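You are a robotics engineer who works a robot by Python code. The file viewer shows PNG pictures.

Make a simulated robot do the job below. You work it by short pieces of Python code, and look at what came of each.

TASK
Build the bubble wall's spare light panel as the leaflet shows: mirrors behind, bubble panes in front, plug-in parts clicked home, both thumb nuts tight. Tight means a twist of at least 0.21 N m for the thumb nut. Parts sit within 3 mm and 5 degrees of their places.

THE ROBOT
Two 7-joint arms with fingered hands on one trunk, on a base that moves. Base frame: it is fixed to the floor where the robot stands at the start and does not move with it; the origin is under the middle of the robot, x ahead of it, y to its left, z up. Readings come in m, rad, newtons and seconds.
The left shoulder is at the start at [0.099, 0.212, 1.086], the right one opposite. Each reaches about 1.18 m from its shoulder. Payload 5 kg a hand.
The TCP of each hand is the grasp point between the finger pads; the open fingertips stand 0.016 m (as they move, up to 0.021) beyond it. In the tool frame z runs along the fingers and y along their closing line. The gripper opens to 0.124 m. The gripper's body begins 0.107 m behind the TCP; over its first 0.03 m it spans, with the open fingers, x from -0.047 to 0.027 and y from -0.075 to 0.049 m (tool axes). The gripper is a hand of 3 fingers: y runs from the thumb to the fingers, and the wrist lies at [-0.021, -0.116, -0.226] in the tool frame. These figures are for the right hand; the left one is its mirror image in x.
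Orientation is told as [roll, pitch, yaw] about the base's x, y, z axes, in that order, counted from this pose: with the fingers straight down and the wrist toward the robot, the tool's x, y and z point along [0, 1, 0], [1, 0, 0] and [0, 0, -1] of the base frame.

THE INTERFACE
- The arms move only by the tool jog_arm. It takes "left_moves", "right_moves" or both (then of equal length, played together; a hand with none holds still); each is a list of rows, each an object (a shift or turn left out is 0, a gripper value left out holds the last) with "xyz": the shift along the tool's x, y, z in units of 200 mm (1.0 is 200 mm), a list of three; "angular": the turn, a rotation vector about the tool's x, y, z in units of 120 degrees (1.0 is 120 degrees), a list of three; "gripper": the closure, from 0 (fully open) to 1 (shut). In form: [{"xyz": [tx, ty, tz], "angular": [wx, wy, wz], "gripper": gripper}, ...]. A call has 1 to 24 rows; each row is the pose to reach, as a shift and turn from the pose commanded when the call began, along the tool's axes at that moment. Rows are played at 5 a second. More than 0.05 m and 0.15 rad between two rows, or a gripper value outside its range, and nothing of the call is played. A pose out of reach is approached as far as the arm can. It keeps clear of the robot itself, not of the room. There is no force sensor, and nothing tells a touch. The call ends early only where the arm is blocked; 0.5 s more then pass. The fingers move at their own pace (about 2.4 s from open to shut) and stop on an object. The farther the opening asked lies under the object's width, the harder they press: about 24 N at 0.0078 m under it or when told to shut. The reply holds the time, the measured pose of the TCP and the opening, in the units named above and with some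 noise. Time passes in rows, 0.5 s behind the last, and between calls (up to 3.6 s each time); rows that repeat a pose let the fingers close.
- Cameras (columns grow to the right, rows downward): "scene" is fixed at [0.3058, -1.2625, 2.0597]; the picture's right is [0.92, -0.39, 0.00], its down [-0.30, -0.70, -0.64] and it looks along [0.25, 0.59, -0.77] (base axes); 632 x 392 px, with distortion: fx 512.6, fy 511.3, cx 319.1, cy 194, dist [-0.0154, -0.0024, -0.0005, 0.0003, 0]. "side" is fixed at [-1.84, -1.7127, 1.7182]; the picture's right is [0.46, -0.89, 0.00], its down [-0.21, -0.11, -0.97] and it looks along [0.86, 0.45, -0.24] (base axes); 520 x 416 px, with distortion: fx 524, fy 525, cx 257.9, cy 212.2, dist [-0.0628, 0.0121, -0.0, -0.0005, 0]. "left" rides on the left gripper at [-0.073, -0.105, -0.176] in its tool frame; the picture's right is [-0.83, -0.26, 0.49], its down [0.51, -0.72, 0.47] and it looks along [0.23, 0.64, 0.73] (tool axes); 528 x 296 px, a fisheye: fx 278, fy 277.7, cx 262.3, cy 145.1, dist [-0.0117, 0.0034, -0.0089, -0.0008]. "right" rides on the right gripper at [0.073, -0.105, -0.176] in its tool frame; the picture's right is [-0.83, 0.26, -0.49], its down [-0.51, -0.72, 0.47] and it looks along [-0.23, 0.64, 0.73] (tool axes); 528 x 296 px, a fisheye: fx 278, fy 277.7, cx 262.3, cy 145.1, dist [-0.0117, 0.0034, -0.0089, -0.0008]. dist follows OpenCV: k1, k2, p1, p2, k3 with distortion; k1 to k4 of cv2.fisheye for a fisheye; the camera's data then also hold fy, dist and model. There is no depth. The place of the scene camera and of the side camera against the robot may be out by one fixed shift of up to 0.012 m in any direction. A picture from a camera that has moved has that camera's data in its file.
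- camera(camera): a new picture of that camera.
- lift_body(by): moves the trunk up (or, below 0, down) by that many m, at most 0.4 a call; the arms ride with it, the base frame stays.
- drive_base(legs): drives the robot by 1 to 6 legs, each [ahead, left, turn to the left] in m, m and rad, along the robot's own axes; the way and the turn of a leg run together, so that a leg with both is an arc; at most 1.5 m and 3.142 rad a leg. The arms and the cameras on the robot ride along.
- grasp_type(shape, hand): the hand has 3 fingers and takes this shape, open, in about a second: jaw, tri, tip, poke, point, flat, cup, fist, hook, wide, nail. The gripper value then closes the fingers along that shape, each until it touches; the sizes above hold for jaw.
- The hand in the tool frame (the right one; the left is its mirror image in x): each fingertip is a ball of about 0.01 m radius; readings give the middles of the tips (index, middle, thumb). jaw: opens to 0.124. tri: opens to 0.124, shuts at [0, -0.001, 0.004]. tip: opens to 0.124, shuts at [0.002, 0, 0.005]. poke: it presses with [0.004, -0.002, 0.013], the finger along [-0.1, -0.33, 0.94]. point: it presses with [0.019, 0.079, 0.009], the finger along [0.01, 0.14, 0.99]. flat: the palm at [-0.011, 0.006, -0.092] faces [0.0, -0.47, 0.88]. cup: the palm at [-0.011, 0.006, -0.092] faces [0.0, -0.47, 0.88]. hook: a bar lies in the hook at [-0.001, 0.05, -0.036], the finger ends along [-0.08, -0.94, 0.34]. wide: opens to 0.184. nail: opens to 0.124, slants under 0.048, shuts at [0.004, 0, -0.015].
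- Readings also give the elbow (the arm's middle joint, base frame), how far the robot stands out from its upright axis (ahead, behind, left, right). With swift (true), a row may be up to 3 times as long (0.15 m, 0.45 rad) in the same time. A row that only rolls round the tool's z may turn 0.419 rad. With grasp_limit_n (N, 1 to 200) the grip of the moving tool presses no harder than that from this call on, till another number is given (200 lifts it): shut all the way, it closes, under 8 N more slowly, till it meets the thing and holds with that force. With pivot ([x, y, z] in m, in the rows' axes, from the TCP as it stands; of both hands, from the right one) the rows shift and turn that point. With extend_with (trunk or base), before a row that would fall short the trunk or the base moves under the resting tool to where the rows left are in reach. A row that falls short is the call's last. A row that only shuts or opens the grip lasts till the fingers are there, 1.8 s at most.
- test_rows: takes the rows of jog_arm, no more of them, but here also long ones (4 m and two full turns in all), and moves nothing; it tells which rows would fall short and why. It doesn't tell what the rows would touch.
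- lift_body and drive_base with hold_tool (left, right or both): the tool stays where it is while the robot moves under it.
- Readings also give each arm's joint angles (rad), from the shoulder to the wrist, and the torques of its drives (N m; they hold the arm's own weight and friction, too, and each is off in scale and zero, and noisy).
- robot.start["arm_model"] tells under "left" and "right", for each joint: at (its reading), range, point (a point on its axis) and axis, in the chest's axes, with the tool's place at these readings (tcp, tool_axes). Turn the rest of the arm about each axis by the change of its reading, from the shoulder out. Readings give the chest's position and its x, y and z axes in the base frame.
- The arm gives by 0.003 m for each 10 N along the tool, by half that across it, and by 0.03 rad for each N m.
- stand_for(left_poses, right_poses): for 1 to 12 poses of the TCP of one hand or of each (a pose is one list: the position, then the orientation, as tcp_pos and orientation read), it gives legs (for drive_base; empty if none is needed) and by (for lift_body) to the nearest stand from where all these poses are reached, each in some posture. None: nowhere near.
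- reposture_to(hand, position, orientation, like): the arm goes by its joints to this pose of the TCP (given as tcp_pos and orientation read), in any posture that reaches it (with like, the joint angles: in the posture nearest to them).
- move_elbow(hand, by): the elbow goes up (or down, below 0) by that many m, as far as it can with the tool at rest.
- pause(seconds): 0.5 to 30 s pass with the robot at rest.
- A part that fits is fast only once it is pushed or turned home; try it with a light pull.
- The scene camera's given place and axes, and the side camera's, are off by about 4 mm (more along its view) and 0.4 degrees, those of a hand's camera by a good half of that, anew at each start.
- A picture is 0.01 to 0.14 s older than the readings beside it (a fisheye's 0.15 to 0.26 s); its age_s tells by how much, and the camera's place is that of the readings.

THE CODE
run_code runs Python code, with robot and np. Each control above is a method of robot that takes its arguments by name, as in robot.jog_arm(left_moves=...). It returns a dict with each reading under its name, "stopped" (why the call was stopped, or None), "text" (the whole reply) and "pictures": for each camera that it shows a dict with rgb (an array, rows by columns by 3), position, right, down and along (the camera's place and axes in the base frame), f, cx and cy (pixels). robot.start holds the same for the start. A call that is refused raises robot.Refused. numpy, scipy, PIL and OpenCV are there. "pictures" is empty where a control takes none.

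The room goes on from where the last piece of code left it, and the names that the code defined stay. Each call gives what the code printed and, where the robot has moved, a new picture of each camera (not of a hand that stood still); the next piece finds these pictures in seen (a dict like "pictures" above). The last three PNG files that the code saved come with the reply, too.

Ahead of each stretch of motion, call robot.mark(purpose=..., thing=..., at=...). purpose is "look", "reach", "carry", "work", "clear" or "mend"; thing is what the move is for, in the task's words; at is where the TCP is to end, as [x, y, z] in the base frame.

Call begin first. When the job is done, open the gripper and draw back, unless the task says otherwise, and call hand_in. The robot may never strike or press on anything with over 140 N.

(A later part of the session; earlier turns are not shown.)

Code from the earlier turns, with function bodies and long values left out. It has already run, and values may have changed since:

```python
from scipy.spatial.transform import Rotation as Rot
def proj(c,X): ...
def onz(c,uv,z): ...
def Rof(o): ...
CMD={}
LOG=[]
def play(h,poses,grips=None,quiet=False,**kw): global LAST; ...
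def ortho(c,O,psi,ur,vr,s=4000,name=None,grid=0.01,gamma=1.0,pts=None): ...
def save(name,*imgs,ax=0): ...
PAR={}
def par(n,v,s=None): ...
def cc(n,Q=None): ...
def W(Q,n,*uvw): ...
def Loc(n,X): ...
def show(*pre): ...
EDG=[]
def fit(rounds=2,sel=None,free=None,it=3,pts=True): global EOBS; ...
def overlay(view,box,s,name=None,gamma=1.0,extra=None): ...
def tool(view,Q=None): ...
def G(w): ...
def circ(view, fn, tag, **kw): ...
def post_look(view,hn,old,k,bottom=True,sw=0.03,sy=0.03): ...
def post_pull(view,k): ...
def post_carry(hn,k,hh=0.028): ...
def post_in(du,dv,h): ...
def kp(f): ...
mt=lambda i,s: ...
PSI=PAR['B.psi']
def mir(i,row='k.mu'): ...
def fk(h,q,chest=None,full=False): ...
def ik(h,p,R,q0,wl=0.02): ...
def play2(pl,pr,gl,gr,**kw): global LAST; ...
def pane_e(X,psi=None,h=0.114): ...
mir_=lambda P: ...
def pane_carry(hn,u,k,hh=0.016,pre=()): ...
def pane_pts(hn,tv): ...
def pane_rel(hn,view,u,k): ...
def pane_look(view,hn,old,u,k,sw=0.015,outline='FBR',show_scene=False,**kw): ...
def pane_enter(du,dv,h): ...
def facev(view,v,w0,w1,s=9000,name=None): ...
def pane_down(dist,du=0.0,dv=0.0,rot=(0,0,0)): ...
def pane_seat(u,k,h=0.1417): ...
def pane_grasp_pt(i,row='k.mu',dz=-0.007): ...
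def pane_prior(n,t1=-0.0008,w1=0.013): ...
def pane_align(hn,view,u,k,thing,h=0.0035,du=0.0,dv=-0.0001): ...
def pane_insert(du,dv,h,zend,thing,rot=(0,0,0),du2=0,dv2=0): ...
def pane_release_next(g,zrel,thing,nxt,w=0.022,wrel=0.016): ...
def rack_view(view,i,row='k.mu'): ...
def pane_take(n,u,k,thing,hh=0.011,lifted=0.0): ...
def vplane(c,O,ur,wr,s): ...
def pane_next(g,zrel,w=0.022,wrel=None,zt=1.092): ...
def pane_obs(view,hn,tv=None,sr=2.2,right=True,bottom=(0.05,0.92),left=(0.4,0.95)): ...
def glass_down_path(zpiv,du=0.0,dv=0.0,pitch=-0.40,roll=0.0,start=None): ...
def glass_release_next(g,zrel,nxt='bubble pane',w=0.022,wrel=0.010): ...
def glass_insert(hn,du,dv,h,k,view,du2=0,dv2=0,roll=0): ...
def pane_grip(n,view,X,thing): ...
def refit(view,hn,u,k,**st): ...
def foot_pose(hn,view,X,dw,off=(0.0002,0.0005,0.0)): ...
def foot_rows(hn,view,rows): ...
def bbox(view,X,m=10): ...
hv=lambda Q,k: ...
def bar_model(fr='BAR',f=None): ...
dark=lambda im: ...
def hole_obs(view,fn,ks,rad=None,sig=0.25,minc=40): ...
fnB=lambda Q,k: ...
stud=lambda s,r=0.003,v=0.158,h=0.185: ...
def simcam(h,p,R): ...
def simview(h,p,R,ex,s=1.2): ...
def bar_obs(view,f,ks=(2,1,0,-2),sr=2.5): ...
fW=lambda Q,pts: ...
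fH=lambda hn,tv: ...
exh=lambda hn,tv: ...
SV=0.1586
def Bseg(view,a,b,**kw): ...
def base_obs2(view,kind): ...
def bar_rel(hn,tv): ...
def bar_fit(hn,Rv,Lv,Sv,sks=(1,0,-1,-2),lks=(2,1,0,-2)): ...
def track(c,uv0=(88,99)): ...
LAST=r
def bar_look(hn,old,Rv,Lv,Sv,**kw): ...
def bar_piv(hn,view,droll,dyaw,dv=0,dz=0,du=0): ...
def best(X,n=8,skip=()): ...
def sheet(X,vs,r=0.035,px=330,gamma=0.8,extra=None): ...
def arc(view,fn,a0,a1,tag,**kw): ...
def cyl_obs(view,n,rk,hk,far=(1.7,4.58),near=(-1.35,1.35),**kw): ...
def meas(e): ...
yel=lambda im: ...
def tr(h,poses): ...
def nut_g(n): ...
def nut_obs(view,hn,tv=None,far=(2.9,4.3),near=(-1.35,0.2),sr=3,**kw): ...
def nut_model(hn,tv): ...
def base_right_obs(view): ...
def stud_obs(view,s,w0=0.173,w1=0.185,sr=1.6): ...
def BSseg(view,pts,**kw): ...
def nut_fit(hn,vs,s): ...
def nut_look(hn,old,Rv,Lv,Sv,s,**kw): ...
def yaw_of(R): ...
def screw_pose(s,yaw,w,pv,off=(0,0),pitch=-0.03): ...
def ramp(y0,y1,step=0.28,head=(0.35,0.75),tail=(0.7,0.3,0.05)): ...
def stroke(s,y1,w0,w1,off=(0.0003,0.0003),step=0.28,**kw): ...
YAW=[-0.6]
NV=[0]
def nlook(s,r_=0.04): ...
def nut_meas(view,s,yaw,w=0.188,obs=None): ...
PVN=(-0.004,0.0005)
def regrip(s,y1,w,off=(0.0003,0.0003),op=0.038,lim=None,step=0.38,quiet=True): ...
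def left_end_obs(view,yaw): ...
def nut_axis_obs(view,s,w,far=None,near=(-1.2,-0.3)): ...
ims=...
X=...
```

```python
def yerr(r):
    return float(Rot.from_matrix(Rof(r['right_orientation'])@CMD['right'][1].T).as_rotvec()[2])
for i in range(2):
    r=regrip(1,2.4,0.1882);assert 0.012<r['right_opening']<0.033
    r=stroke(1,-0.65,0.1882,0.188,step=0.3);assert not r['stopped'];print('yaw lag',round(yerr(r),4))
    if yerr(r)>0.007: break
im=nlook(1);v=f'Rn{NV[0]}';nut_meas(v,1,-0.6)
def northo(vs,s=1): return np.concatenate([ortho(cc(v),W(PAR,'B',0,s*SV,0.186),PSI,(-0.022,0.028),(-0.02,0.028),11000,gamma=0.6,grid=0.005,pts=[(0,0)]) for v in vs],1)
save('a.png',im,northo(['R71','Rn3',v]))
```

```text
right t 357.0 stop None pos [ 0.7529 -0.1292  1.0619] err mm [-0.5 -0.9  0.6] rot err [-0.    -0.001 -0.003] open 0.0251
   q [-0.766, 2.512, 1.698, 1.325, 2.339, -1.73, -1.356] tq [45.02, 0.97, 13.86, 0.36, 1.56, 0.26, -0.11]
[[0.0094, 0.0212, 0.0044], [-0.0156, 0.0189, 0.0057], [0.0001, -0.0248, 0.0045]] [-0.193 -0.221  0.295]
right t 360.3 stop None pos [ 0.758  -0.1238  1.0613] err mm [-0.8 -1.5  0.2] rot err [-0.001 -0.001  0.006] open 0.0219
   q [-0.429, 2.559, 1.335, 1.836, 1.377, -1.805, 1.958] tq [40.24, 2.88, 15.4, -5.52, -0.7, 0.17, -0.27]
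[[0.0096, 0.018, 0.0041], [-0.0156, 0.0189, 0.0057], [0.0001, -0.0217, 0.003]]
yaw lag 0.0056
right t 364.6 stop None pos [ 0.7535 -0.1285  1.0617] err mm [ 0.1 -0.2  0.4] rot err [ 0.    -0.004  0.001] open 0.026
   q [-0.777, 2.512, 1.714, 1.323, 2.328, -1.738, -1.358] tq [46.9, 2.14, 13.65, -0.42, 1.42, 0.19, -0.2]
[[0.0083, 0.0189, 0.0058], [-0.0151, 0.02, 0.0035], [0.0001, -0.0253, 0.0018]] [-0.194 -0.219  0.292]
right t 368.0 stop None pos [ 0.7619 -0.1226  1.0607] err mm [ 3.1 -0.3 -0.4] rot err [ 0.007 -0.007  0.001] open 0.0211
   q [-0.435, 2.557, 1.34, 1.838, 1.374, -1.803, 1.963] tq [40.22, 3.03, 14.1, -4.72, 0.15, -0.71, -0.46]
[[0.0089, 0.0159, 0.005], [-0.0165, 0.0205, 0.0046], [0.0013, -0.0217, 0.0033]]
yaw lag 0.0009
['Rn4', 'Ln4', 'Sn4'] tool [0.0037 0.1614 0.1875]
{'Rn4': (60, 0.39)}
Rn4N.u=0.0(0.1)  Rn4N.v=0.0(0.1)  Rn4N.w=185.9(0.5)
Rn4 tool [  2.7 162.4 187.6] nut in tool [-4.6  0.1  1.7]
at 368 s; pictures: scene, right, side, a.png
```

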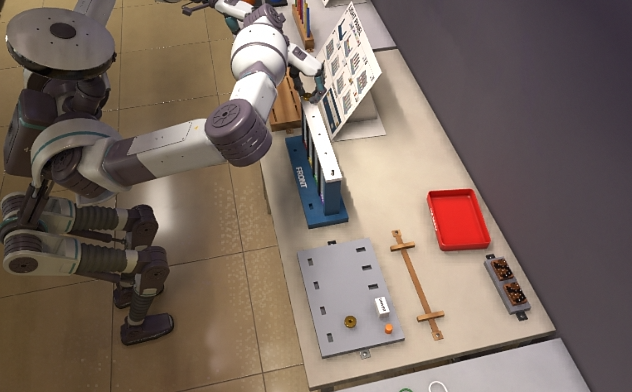

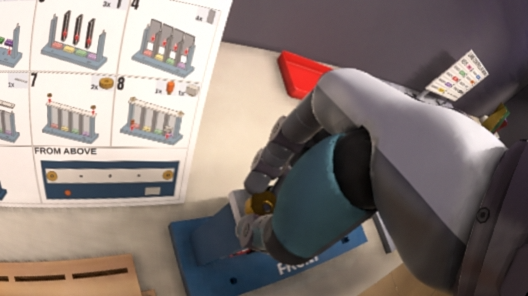

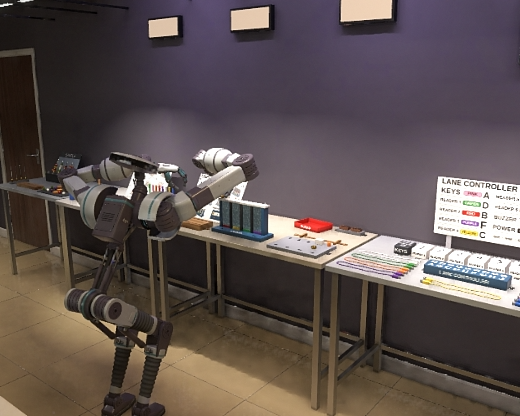

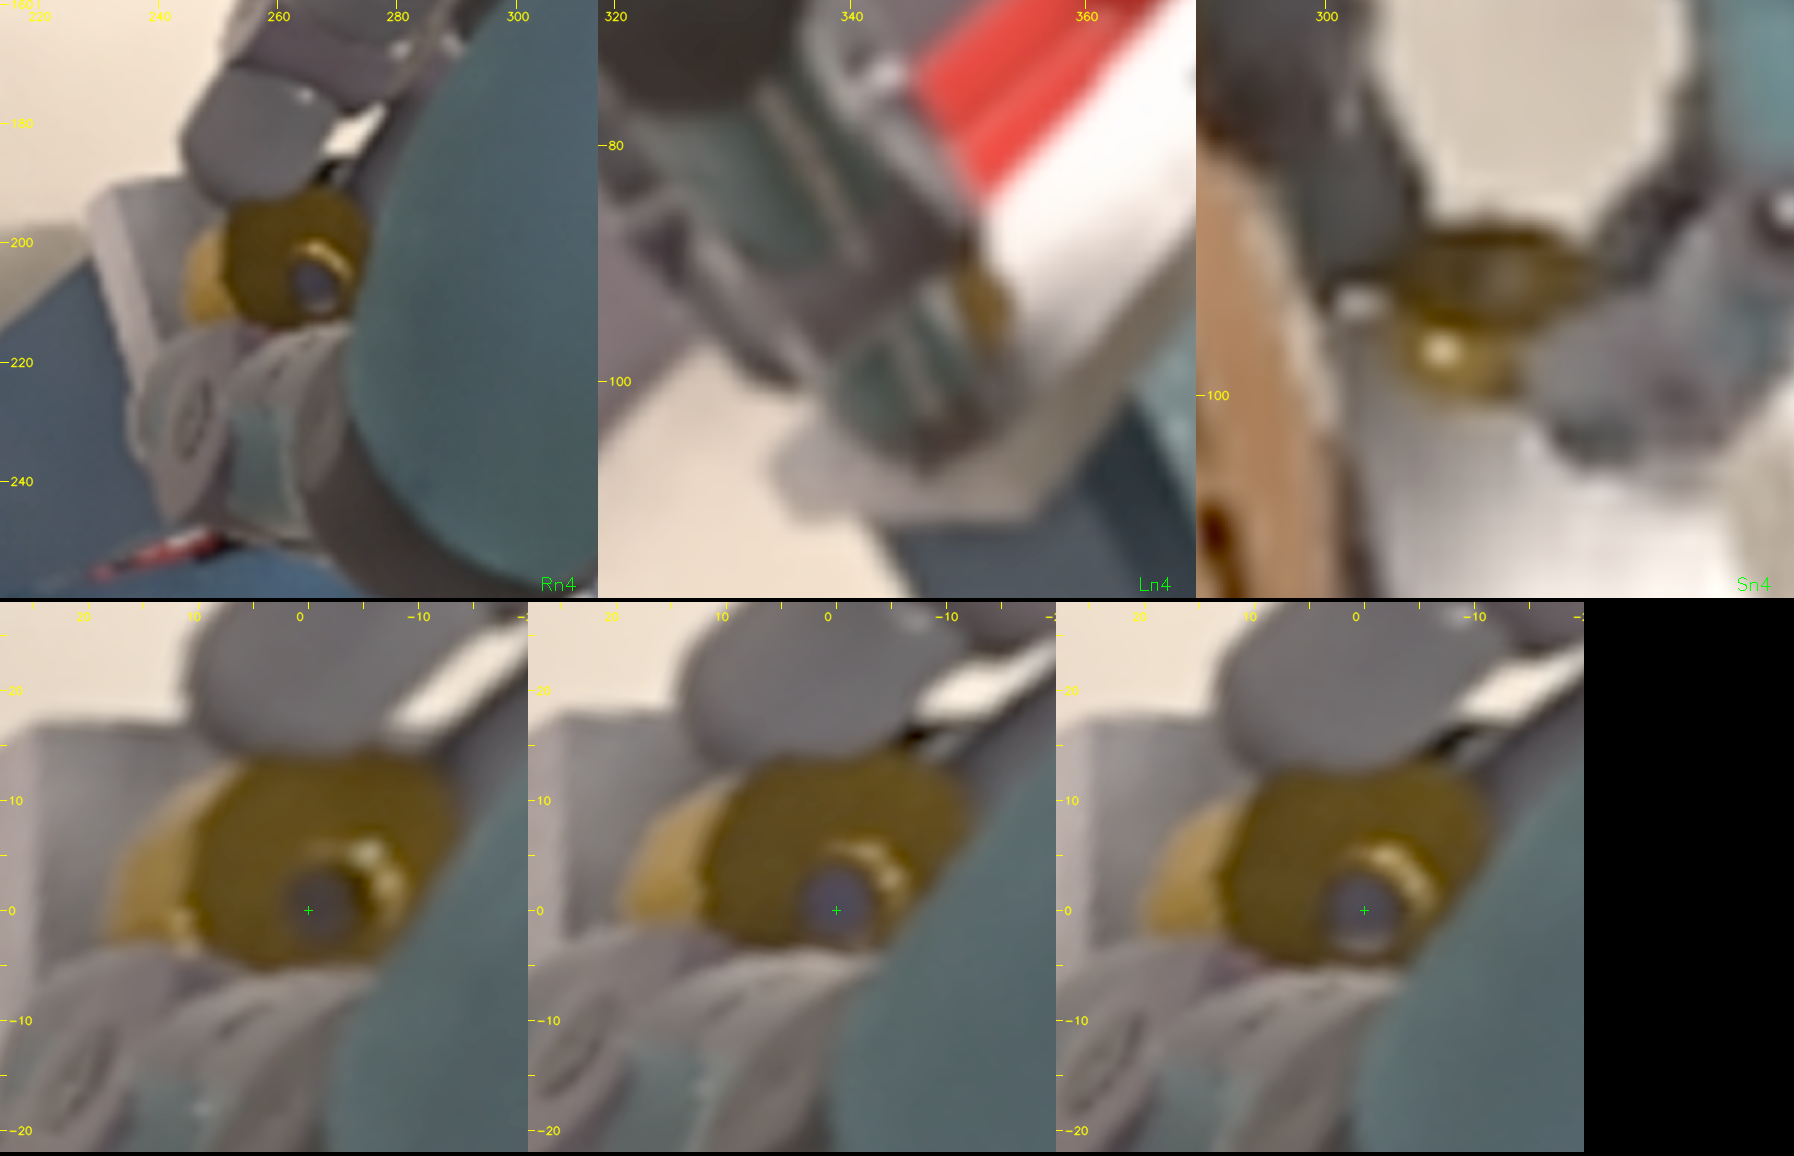

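```python
import inspect
r=regrip(1,2.4,0.188)
r=stroke(1,-0.65,0.188,0.188,step=0.3);print('yerr',yerr(r), r['right_opening'] if 'right_opening' in r else '')
im=nlook(1); nut_meas(f'Rn{NV[0]}',1,-0.6)
save('a.png',im)
save('b.png',northo([f'Rn{NV[0]-2}',f'Rn{NV[0]-1}',f'Rn{NV[0]}']))
```

```text
right t 372.3 stop None pos [ 0.7536 -0.1276  1.062 ] err mm [0.2 0.7 0.9] rot err [-0.002  0.005 -0.004] open 0.0241
   q [-0.763, 2.517, 1.703, 1.318, 2.342, -1.74, -1.349] tq [46.34, 1.42, 13.16, -0.28, 1.68, 0.35, -0.22]
[[0.0087, 0.0206, 0.0049], [-0.0151, 0.0201, 0.005], [-0.0001, -0.0259, 0.0043]] [-0.194 -0.219  0.291]
right t 375.7 stop None pos [ 0.7583 -0.1238  1.0615] err mm [-0.5 -1.5  0.4] rot err [ 0.004 -0.003 -0.   ] open 0.0188
   q [-0.428, 2.557, 1.339, 1.838, 1.379, -1.808, 1.96] tq [40.48, 4.63, 16.11, -6.91, -1.37, 0.53, -0.02]
[[0.0084, 0.0187, 0.0048], [-0.0153, 0.017, 0.0045], [0.0008, -0.0219, 0.0032]]
yerr -0.00025081258910346663 0.0188
['Rn5', 'Ln5', 'Sn5'] tool [0.0016 0.1599 0.1877]
{'Rn5': (60, 0.32)}
Rn5N.u=0.0(0.1)  Rn5N.v=0.0(0.1)  Rn5N.w=185.9(0.5)
Rn5 tool [  1.2 160.4 188. ] nut in tool [-2.1  0.   2.1]
at 376 s; pictures: scene, side, a.png, b.png
```

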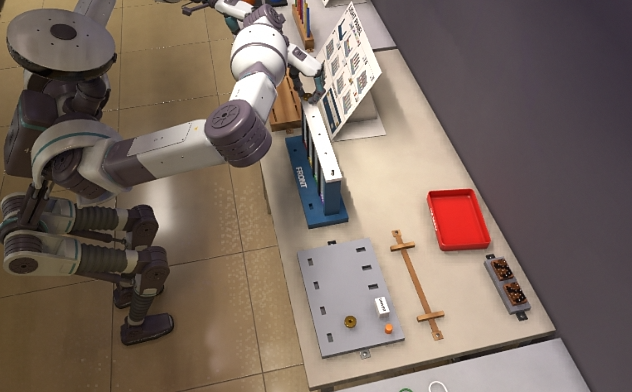

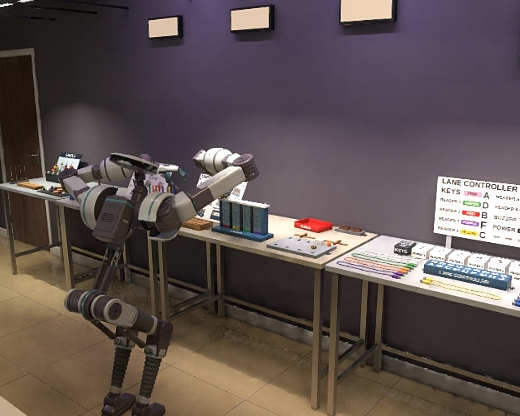

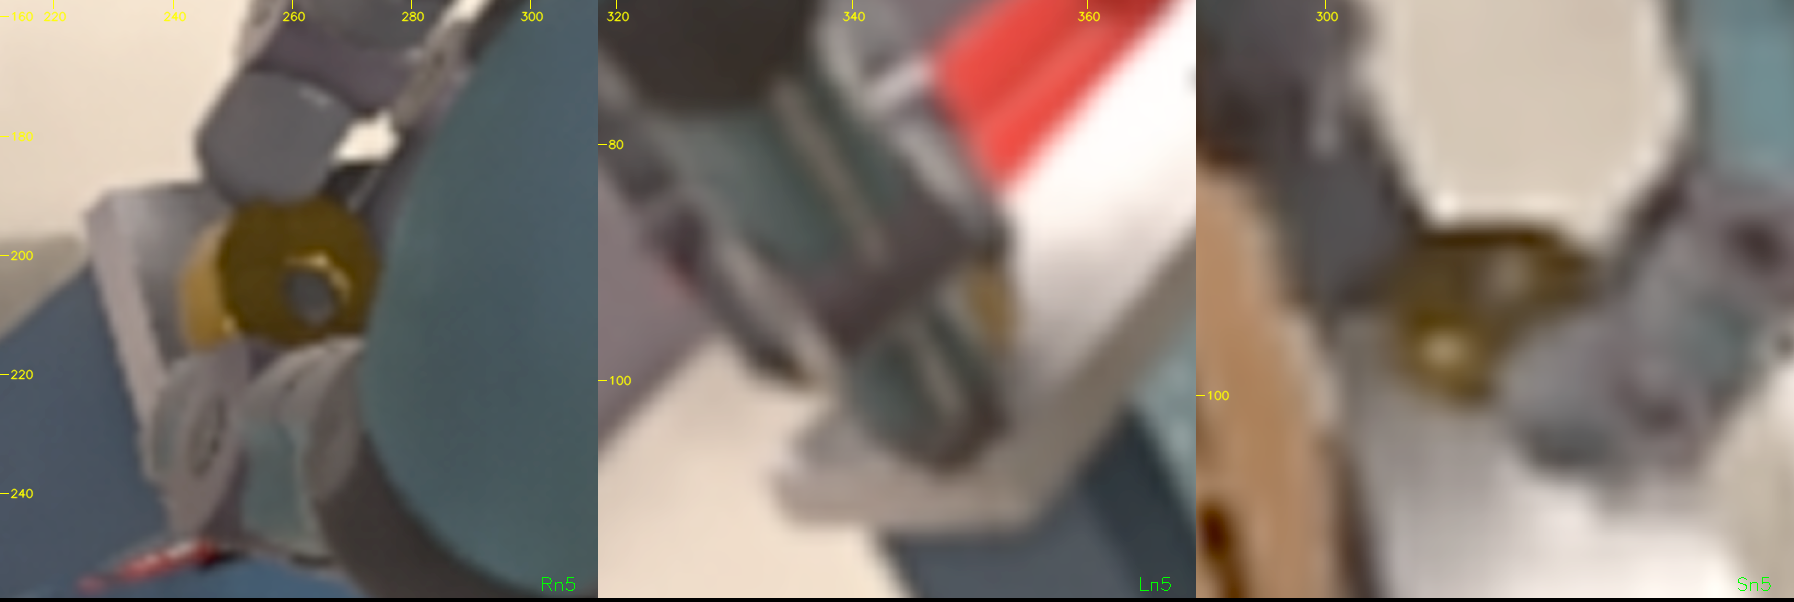

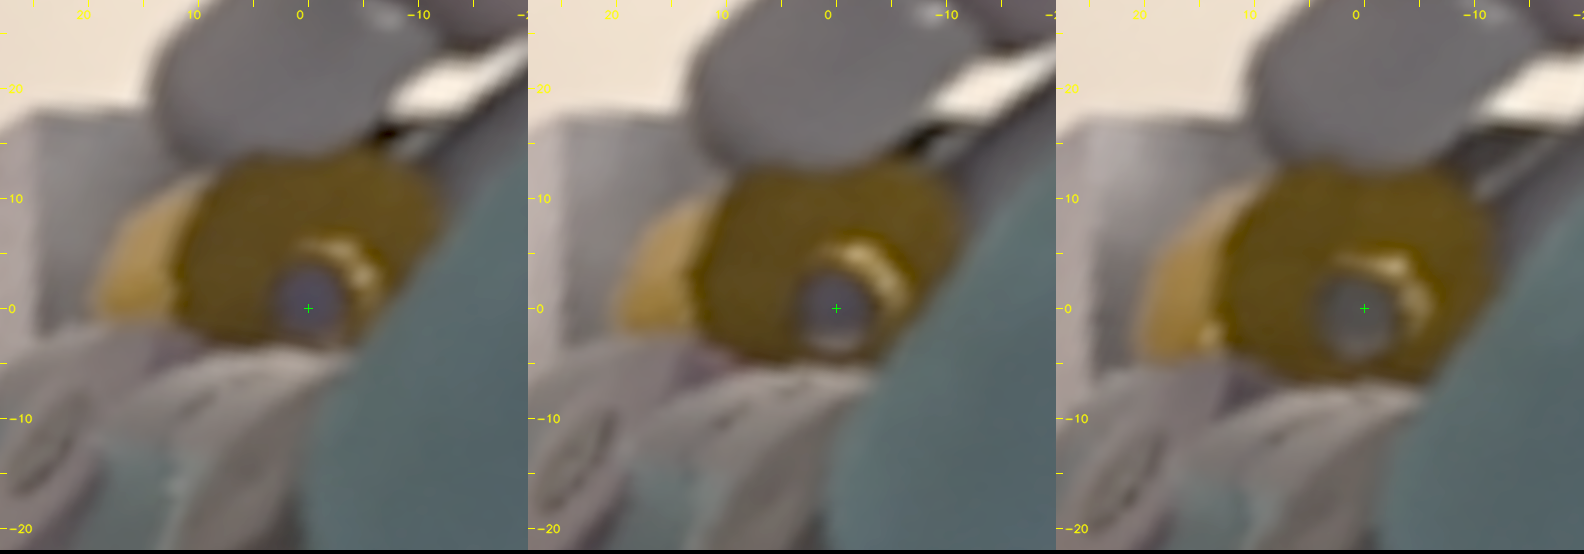

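```python
for L_ in LOG[-16:]:
    r_=L_['r'];p,R=L_['cmd']
    e=Rot.from_matrix(Rof(r_['right_orientation'])@R.T).as_rotvec()
    print(round(r_['time'],1) if 'time' in r_ else '',round(yaw_of(R),2),'w',round(Loc('B',p)[2],4),'err',np.round((np.array(r_['right_tcp_pos'])-p)*1e3,1),np.round(e,3),'open',r_['right_opening'],r_['right_fingertips'],r_['right_joint_torques'][-3:] if 'right_joint_torques' in r_ else '')
print([k for k in LAST])
for n in range(1,6):
    try: show(f'Rn{n}N')
    except Exception as e: print(n,e)
```

```text
324.5 0.3 w 0.1983 err [ 0.2 -0.5  0.6] [0.005 0.004 0.002] open 0.0262 [[0.0087, 0.0197, 0.0046], [-0.0157, 0.0223, 0.0033], [0.0016, -0.02, 0.0017]] 
326.0 0.3 w 0.1923 err [-0.  -1.1  0.3] [0.005 0.004 0.002] open 0.0242 [[0.0075, 0.0209, 0.0035], [-0.017, 0.0231, 0.0047], [0.0005, -0.0182, 0.003]] 
327.2 0.3 w 0.1873 err [0.5 0.8 3.7] [ 0.    -0.003 -0.   ] open 0.0241 [[0.0078, 0.02, 0.0042], [-0.0165, 0.0246, 0.0054], [0.0005, -0.0182, 0.003]] 
329.0 -0.6 w 0.1889 err [ 0.9 -0.2  2.9] [ 0.004 -0.005  0.002] open 0.024 [[0.0076, 0.0205, 0.0053], [-0.0141, 0.0234, 0.0048], [-0.0002, -0.0185, 0.0027]] 
334.2 2.3 w 0.189 err [-1.6 -1.1  0.1] [ 0.004 -0.    -0.001] open 0.0212 [[0.0082, 0.0173, 0.0058], [-0.0162, 0.0206, 0.0049], [0.0004, -0.0244, 0.0044]] 
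337.4 -0.6 w 0.1882 err [ 3.2 -0.8  1.2] [ 0.003 -0.007 -0.   ] open 0.0205 [[0.0088, 0.0183, 0.0039], [-0.0162, 0.0206, 0.0049], [0.0011, -0.0206, 0.0033]] 
341.7 2.4 w 0.1885 err [0.3 0.9 0.1] [-0.    -0.003 -0.002] open 0.0305 [[0.0082, 0.0211, 0.0051], [-0.015, 0.022, 0.0043], [0.0003, -0.0266, 0.0027]] 
345.2 -0.65 w 0.188 err [ 1.7 -2.4 -0. ] [-0.    -0.003  0.001] open 0.0205 [[0.0092, 0.0167, 0.0054], [-0.0145, 0.0169, 0.0055], [0.0007, -0.0231, 0.0032]] 
349.5 2.4 w 0.1885 err [-0.9  0.1  0.3] [ 0.    -0.002 -0.003] open 0.0217 [[0.0095, 0.0183, 0.0054], [-0.0164, 0.0189, 0.0048], [-0.0004, -0.0252, 0.0039]] 
352.8 -0.65 w 0.188 err [ 2.1 -0.9  0.1] [ 0.007 -0.003 -0.001] open 0.0174 [[0.0086, 0.0162, 0.0047], [-0.0164, 0.0201, 0.0051], [0.0019, -0.0213, 0.0034]] 
357.0 2.4 w 0.1882 err [-0.5 -0.9  0.6] [-0.    -0.001 -0.003] open 0.0251 [[0.0094, 0.0212, 0.0044], [-0.0156, 0.0189, 0.0057], [0.0001, -0.0248, 0.0045]] 
360.3 -0.65 w 0.188 err [-0.8 -1.5  0.2] [-0.001 -0.001  0.006] open 0.0219 [[0.0096, 0.018, 0.0041], [-0.0156, 0.0189, 0.0057], [0.0001, -0.0217, 0.003]] 
364.6 2.4 w 0.1882 err [ 0.1 -0.2  0.4] [ 0.    -0.004  0.001] open 0.026 [[0.0083, 0.0189, 0.0058], [-0.0151, 0.02, 0.0035], [0.0001, -0.0253, 0.0018]] 
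368.0 -0.65 w 0.188 err [ 3.1 -0.3 -0.4] [ 0.007 -0.007  0.001] open 0.0211 [[0.0089, 0.0159, 0.005], [-0.0165, 0.0205, 0.0046], [0.0013, -0.0217, 0.0033]] 
372.3 2.4 w 0.188 err [0.2 0.7 0.9] [-0.002  0.005 -0.004] open 0.0241 [[0.0087, 0.0206, 0.0049], [-0.0151, 0.0201, 0.005], [-0.0001, -0.0259, 0.0043]] 
375.7 -0.65 w 0.188 err [-0.5 -1.5  0.4] [ 0.004 -0.003 -0.   ] open 0.0188 [[0.0084, 0.0187, 0.0048], [-0.0153, 0.017, 0.0045], [0.0008, -0.0219, 0.0032]] 
['stopped', 'text', 'time', 'left_tcp_pos', 'left_orientation', 'left_opening', 'left_shape', 'left_fingertips', 'left_joint angles', 'left_joint torques', 'left_elbow', 'right_tcp_pos', 'right_orientation', 'right_opening', 'right_shape', 'right_fingertips', 'right_joint angles', 'right_joint torques', 'right_elbow', "right joints allow a turn about the tool's z of", 'trunk travel left (down, up)', 'robot x, y, heading', 'stands out', 'chest position', 'chest axes', 'pictures']

Rn2N.u=0.0(0.1)  Rn2N.v=0.0(0.1)  Rn2N.w=187.4(0.6)
Rn3N.u=0.0(0.1)  Rn3N.v=0.0(0.1)  Rn3N.w=186.9(0.5)
Rn4N.u=0.0(0.1)  Rn4N.v=0.0(0.1)  Rn4N.w=185.9(0.5)
Rn5N.u=0.0(0.1)  Rn5N.v=0.0(0.1)  Rn5N.w=185.9(0.5)
at 376 s; pictures: none, as the robot has not moved
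```

```python
c=robot.camera(camera='right');print([k for k in c]);print(c['text'][:600])
```

```text
['stopped', 'text', 'taken', 'pictures']
taken
at 376 s; pictures: none, as the robot has not moved
```

```python
L_=[robot.camera(camera='right')['pictures']['right'] for i in range(6)]
for l in L_: print(np.round(l['position'],4),np.round(l['right'],4),np.round(l['along'],4))
for v in ['Rn1','Rn2','Rn3','Rn4','Rn5']:
    p,R=tool(v);print(v,np.round(Loc('B',p),4),round(yaw_of(R),4))
```

```text
[0.7374 0.0057 1.2334] [-0.446  -0.7436  0.4982] [ 0.277  -0.6439 -0.7131]
[0.7374 0.0057 1.2334] [-0.446  -0.7436  0.4982] [ 0.277  -0.6439 -0.7131]
[0.7374 0.0057 1.2334] [-0.446  -0.7436  0.4982] [ 0.277  -0.6439 -0.7131]
[0.7374 0.0057 1.2334] [-0.446  -0.7436  0.4982] [ 0.277  -0.6439 -0.7131]
[0.7374 0.0057 1.2334] [-0.446  -0.7436  0.4982] [ 0.277  -0.6439 -0.7131]
[0.7374 0.0057 1.2334] [-0.446  -0.7436  0.4982] [ 0.277  -0.6439 -0.7131]
Rn1 [-0.0036  0.1534  0.1893] 2.2989
Rn2 [0.0025 0.1626 0.1882] -0.6
Rn3 [0.0034 0.1615 0.1869] -0.6504
Rn4 [0.0027 0.1624 0.1876] -0.6502
Rn5 [0.0012 0.1604 0.188 ] -0.651
at 376 s; pictures: none, as the robot has not moved
```

```python
r=regrip(1,2.4,0.188,lim=18)
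r=stroke(1,-0.65,0.188,0.188,step=0.3);print('yerr',yerr(r))
im=nlook(1); nut_meas(f'Rn{NV[0]}',1,-0.6);print(yaw_of(tool(f'Rn{NV[0]}')[1]))
save('a.png',im)
save('b.png',northo([f'Rn{NV[0]-2}',f'Rn{NV[0]-1}',f'Rn{NV[0]}']))
```

```text
right t 379.9 stop None pos [ 0.752  -0.129   1.0616] err mm [-1.4 -0.7  0.5] rot err [0.    0.003 0.001] open 0.0238
   q [-0.761, 2.512, 1.689, 1.323, 2.347, -1.731, -1.363] tq [46.61, 1.74, 14.78, 0.02, 1.5, 0.54, -0.04]
[[0.0088, 0.0177, 0.0058], [-0.0146, 0.0205, 0.0035], [0.0001, -0.0256, 0.004]] [-0.193 -0.221  0.297]
right t 383.3 stop None pos [ 0.7613 -0.1225  1.0606] err mm [ 2.5 -0.2 -0.5] rot err [ 0.003 -0.008  0.001] open 0.0185
   q [-0.433, 2.559, 1.342, 1.834, 1.372, -1.805, 1.96] tq [41.2, 3.23, 12.61, -3.71, 0.15, -0.55, -0.28]
[[0.0106, 0.0126, 0.0048], [-0.0162, 0.0188, 0.005], [0.0009, -0.0216, 0.0026]]
yerr 0.0008536627000645036
['Rn6', 'Ln6', 'Sn6'] tool [0.0039 0.1621 0.1879]
{'Rn6': (60, 0.34)}
Rn6N.u=0.0(0.1)  Rn6N.v=0.0(0.1)  Rn6N.w=184.9(0.5)
Rn6 tool [  3.6 162.9 188.1] nut in tool [-5.6 -0.3  3.2]
-0.6494434555986645
at 383 s; pictures: scene, side, a.png, b.png
```

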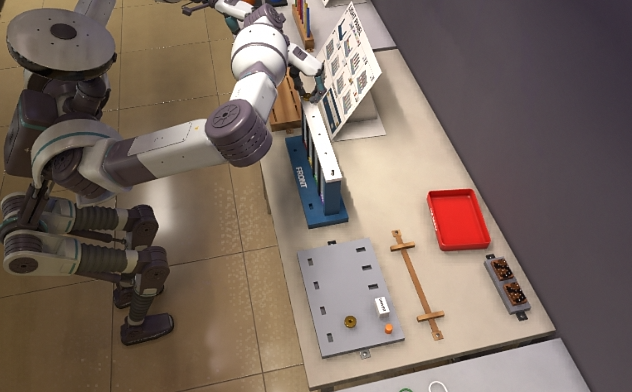

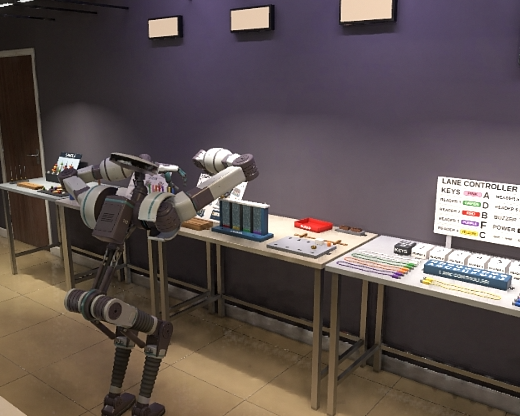

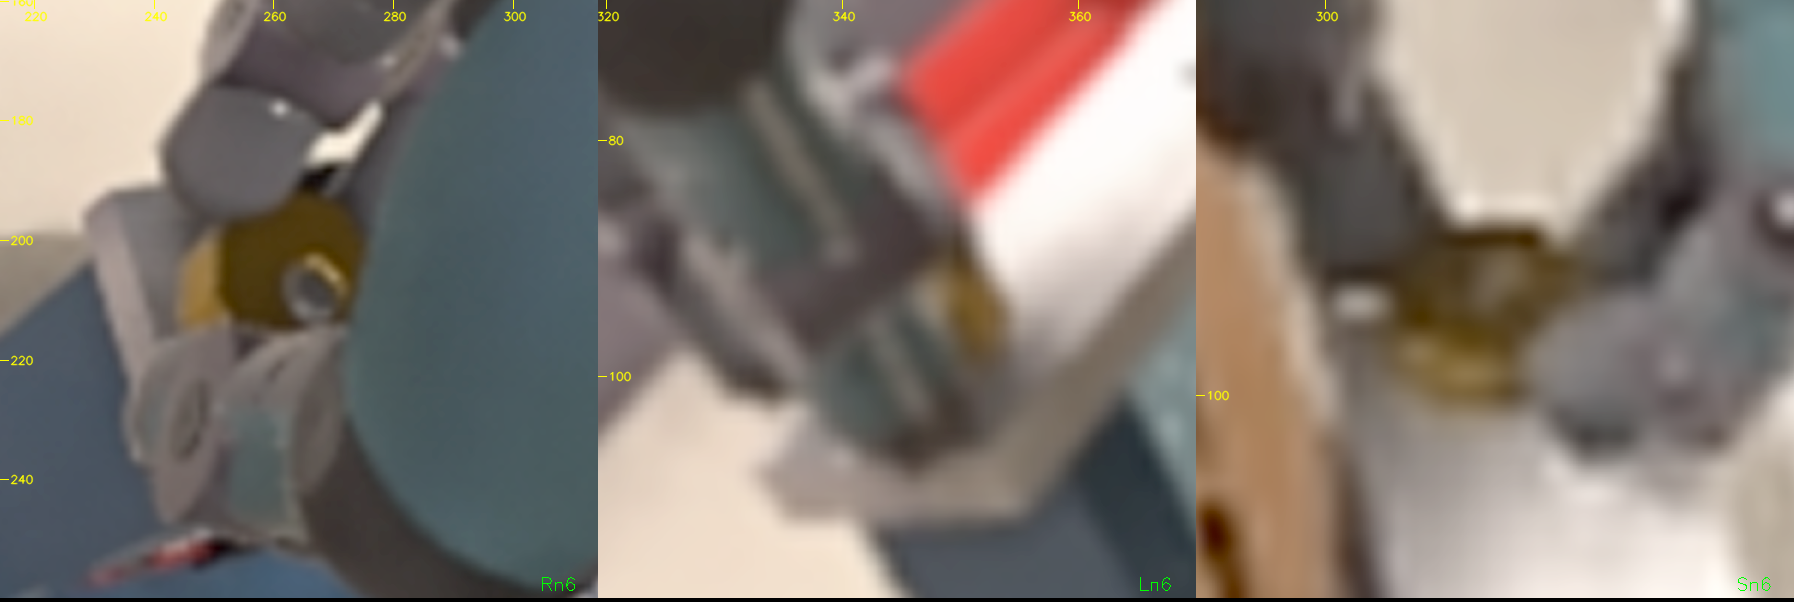

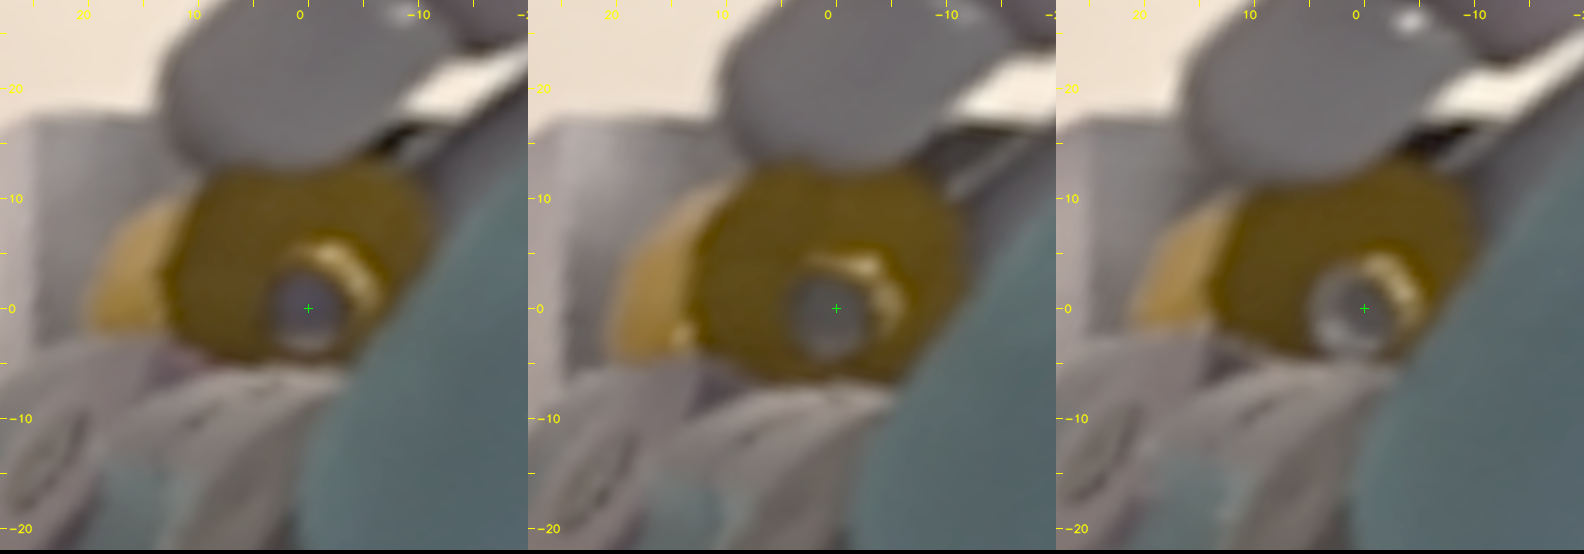

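```python
r=regrip(1,2.4,0.1878,lim=18)
r=stroke(1,-0.65,0.1876,0.1876,step=0.3);print('yerr',yerr(r))
im=nlook(1); nut_meas(f'Rn{NV[0]}',1,-0.6);print(yaw_of(tool(f'Rn{NV[0]}')[1]))
save('a.png',im)
save('b.png',northo([f'Rn{NV[0]-2}',f'Rn{NV[0]-1}',f'Rn{NV[0]}']))
```

```text
right t 387.6 stop None pos [ 0.7533 -0.1289  1.0608] err mm [-0.1 -0.6 -0.1] rot err [0.001 0.005 0.002] open 0.0233
   q [-0.773, 2.517, 1.714, 1.314, 2.334, -1.745, -1.356] tq [46.24, 1.12, 13.86, 0.26, 1.28, 0.19, -0.2]
[[0.0091, 0.0201, 0.0044], [-0.0162, 0.0188, 0.005], [-0.0003, -0.0249, 0.0029]] [-0.19  -0.218  0.29 ]
right t 390.9 stop None pos [ 0.7598 -0.1245  1.0608] err mm [ 1.  -2.2  0.1] rot err [ 0.003 -0.004  0.003] open 0.0207
   q [-0.438, 2.555, 1.342, 1.84, 1.368, -1.805, 1.963] tq [40.76, 4.02, 15.33, -6.92, -1.53, 0.43, -0.04]
[[0.0078, 0.0182, 0.0043], [-0.0156, 0.0184, 0.0049], [0.0, -0.0224, 0.0029]]
yerr 0.0027541786668240963
['Rn7', 'Ln7', 'Sn7'] tool [0.0031 0.1593 0.1879]
{'Rn7': (60, 0.41)}
Rn7N.u=0.0(0.1)  Rn7N.v=0.0(0.1)  Rn7N.w=184.5(0.6)
Rn7 tool [  1.9 160.9 187.5] nut in tool [-3.  -0.2  3. ]
-0.6482755797660114
at 391 s; pictures: scene, side, a.png, b.png
```

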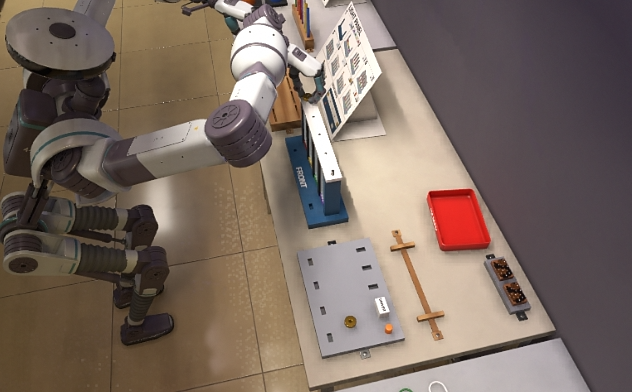

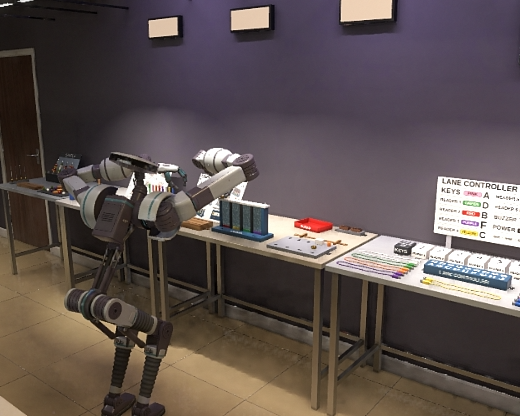

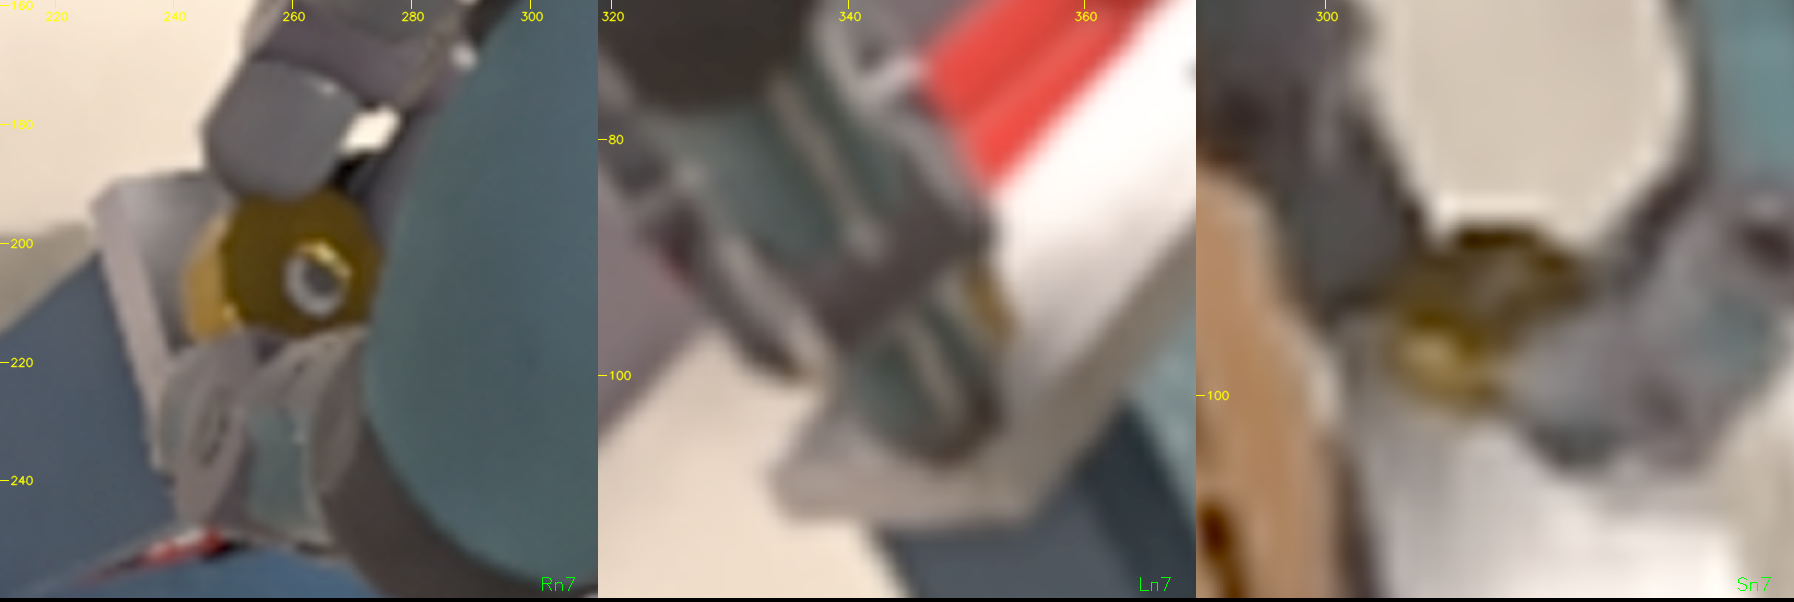

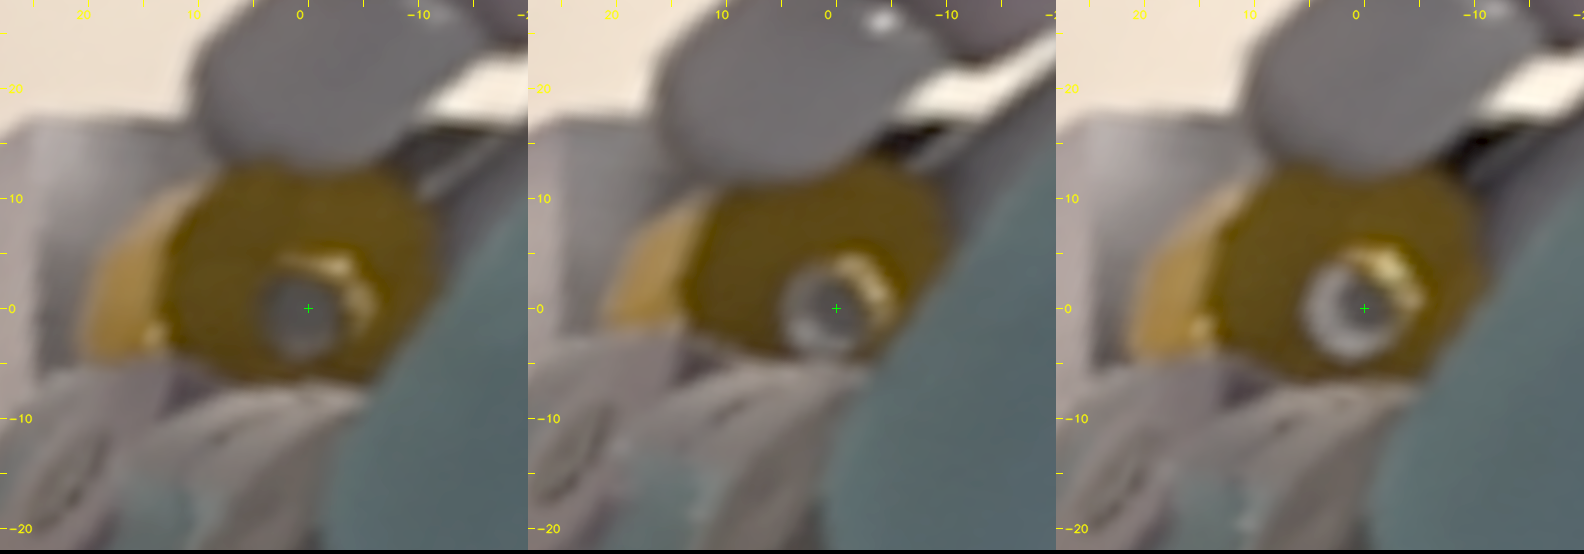

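```python
def halfturn(s=1,ya=2.4,yb=-0.65,w=0.1876,lim=18,obs=None):
    r=regrip(s,ya,w+0.0002,lim=lim)
    r=stroke(s,yb,w,w,step=0.3)
    im=nlook(s);v=f'Rn{NV[0]}';nut_meas(v,s,yb,w=0.184,obs=obs)
    lag=np.angle(np.exp(1j*(yaw_of(tool(v)[1])-yb)));print('yerr',round(yerr(r),4),'lag fused',round(lag,4));return im,lag
for i in range(2):
    im,lag=halfturn()
    if lag>0.006: break
save('a.png',im)
save('b.png',northo([f'Rn{NV[0]-2}',f'Rn{NV[0]-1}',f'Rn{NV[0]}']))
```

```text
right t 395.2 stop None pos [ 0.7546 -0.129   1.0623] err mm [ 1.2 -0.7  1.4] rot err [ 0.003 -0.002 -0.001] open 0.0278
   q [-0.78, 2.513, 1.717, 1.321, 2.33, -1.737, -1.354] tq [46.49, 0.5, 15.62, 0.95, 1.64, 0.28, -0.01]
[[0.0079, 0.021, 0.0049], [-0.0157, 0.0205, 0.0042], [-0.0007, -0.0263, 0.0041]] [-0.193 -0.22   0.287]
right t 398.9 stop None pos [ 0.7633 -0.1197  1.0611] err mm [4.5 2.6 0.4] rot err [ 0.003 -0.006  0.009] open 0.014
   q [-0.426, 2.562, 1.332, 1.834, 1.375, -1.792, 1.958] tq [37.97, -2.09, 11.61, -2.66, 1.6, -3.47, -0.8]
[[0.0096, 0.0066, 0.0034], [-0.0153, 0.0183, 0.006], [0.0047, -0.0172, 0.0029]]
['Rn8', 'Ln8', 'Sn8'] tool [0.0054 0.1655 0.1879]
{'Rn8': (45, 0.23)}
Rn8N.u=-0.0(0.1)  Rn8N.v=-0.0(0.1)  Rn8N.w=184.4(0.6)
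Rn8 tool [  4.6 166.1 187.6] nut in tool [-8.8  0.7  3.1]
yerr 0.0088 lag fused 0.0093
at 399 s; pictures: scene, right, side, a.png, b.png
```

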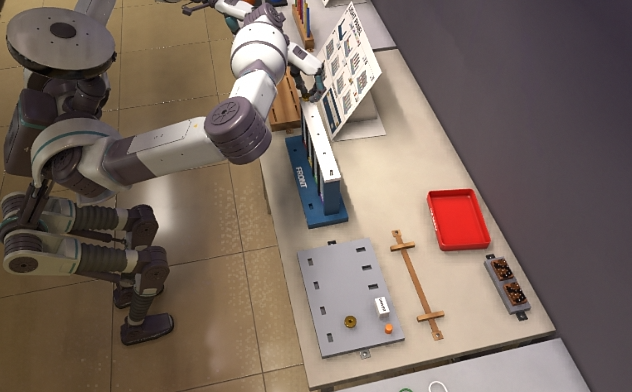

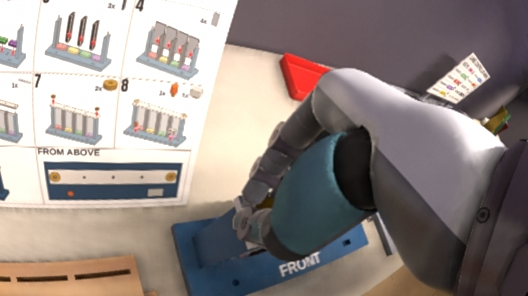

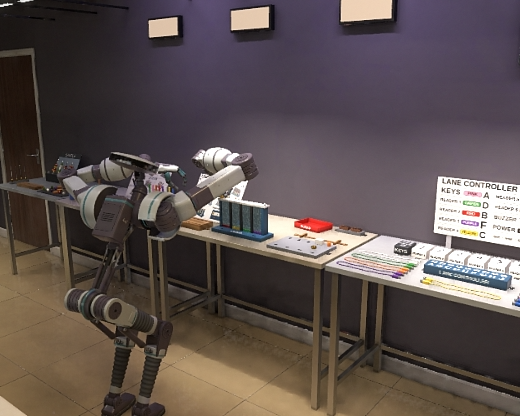

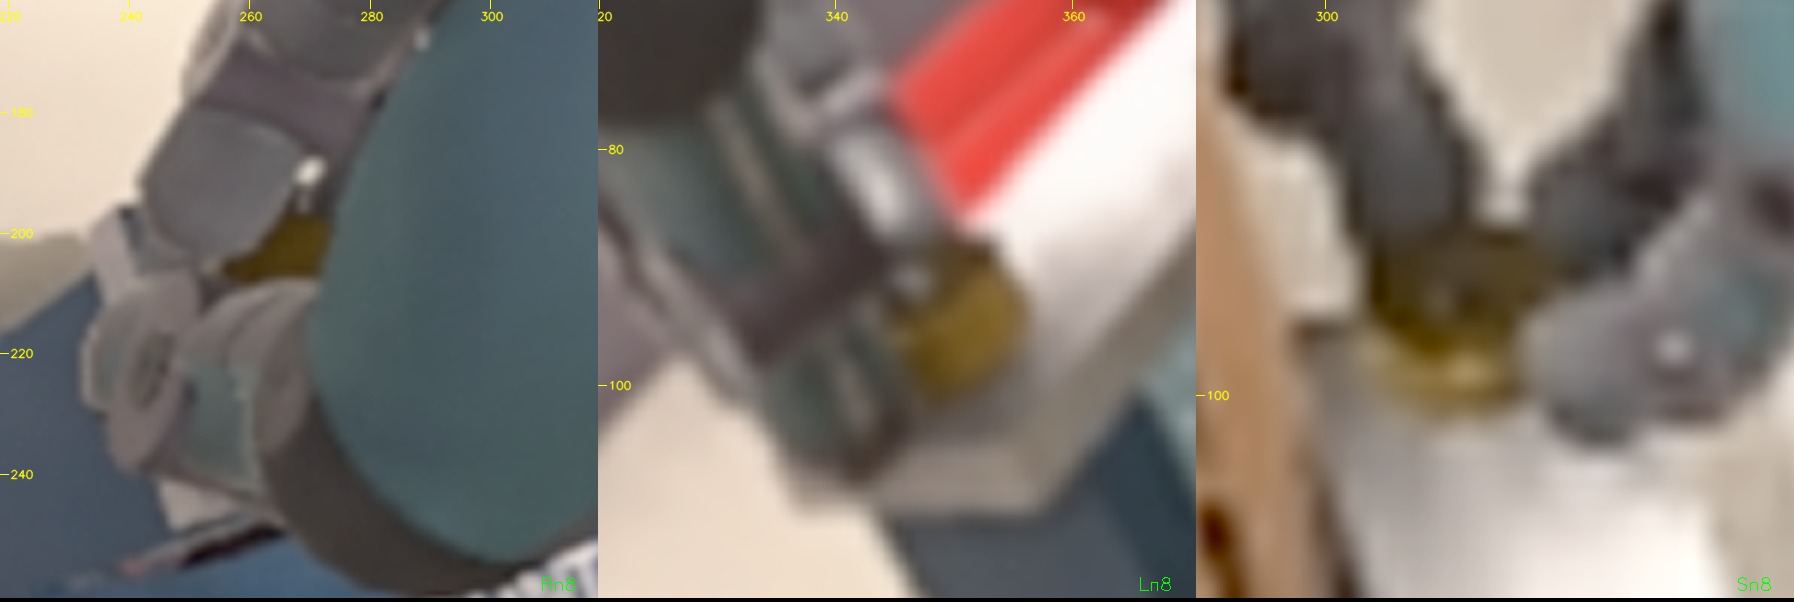

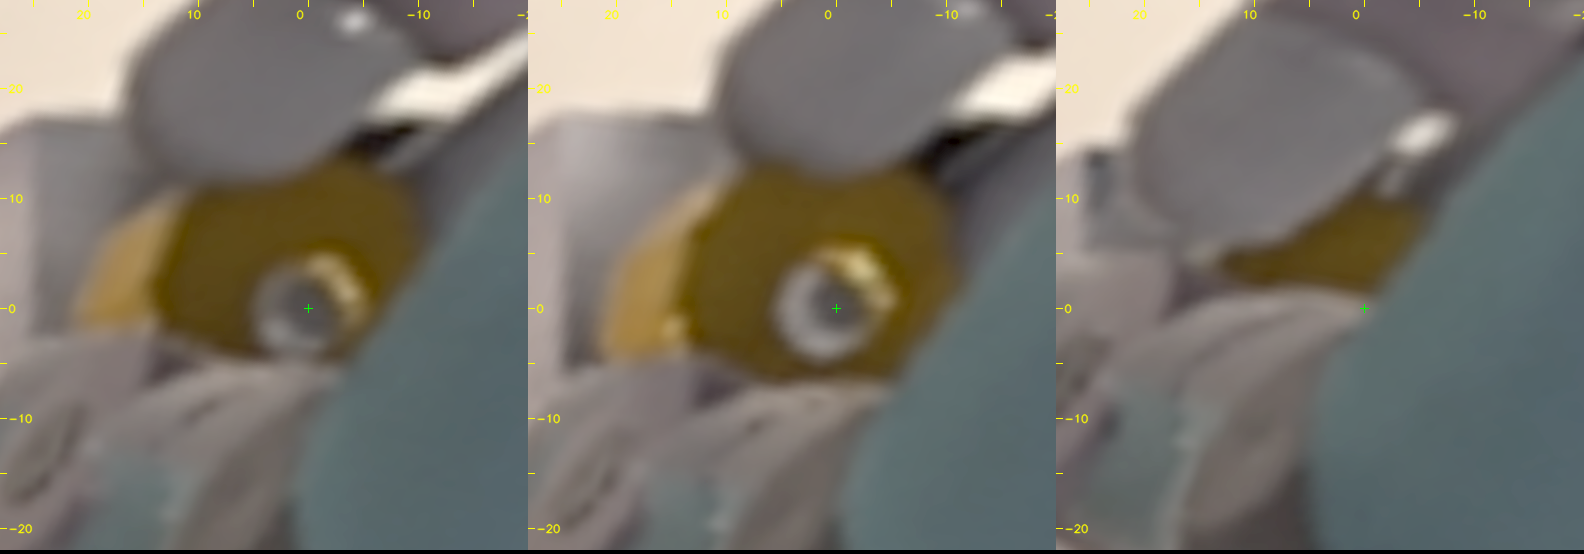

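```python
T=np.array([L_['r']['right_joint torques'] for L_ in LOG[-20:] if abs(yaw_of(L_['cmd'][1])+0.65)<0.01]);print(T)
print(LAST['right_joint angles'],LAST['chest position'],LAST['chest axes'])
```

```text
[[39.53  5.38 15.44 -5.31 -0.79  1.37 -0.1 ]
 [39.81  2.4  13.13 -4.73  0.08 -0.59 -0.4 ]
 [40.24  2.88 15.4  -5.52 -0.7   0.17 -0.27]
 [40.22  3.03 14.1  -4.72  0.15 -0.71 -0.46]
 [40.48  4.63 16.11 -6.91 -1.37  0.53 -0.02]
 [41.2   3.23 12.61 -3.71  0.15 -0.55 -0.28]
 [40.76  4.02 15.33 -6.92 -1.53  0.43 -0.04]
 [37.97 -2.09 11.61 -2.66  1.6  -3.47 -0.8 ]]
[-0.426, 2.562, 1.332, 1.834, 1.375, -1.792, 1.958] [0.0832, 0.0019, 1.1047] [[0.8097, -0.0004, -0.5868], [-0.0003, 1.0, -0.001], [0.5868, 0.001, 0.8097]]
at 399 s; pictures: none, as the robot has not moved
```

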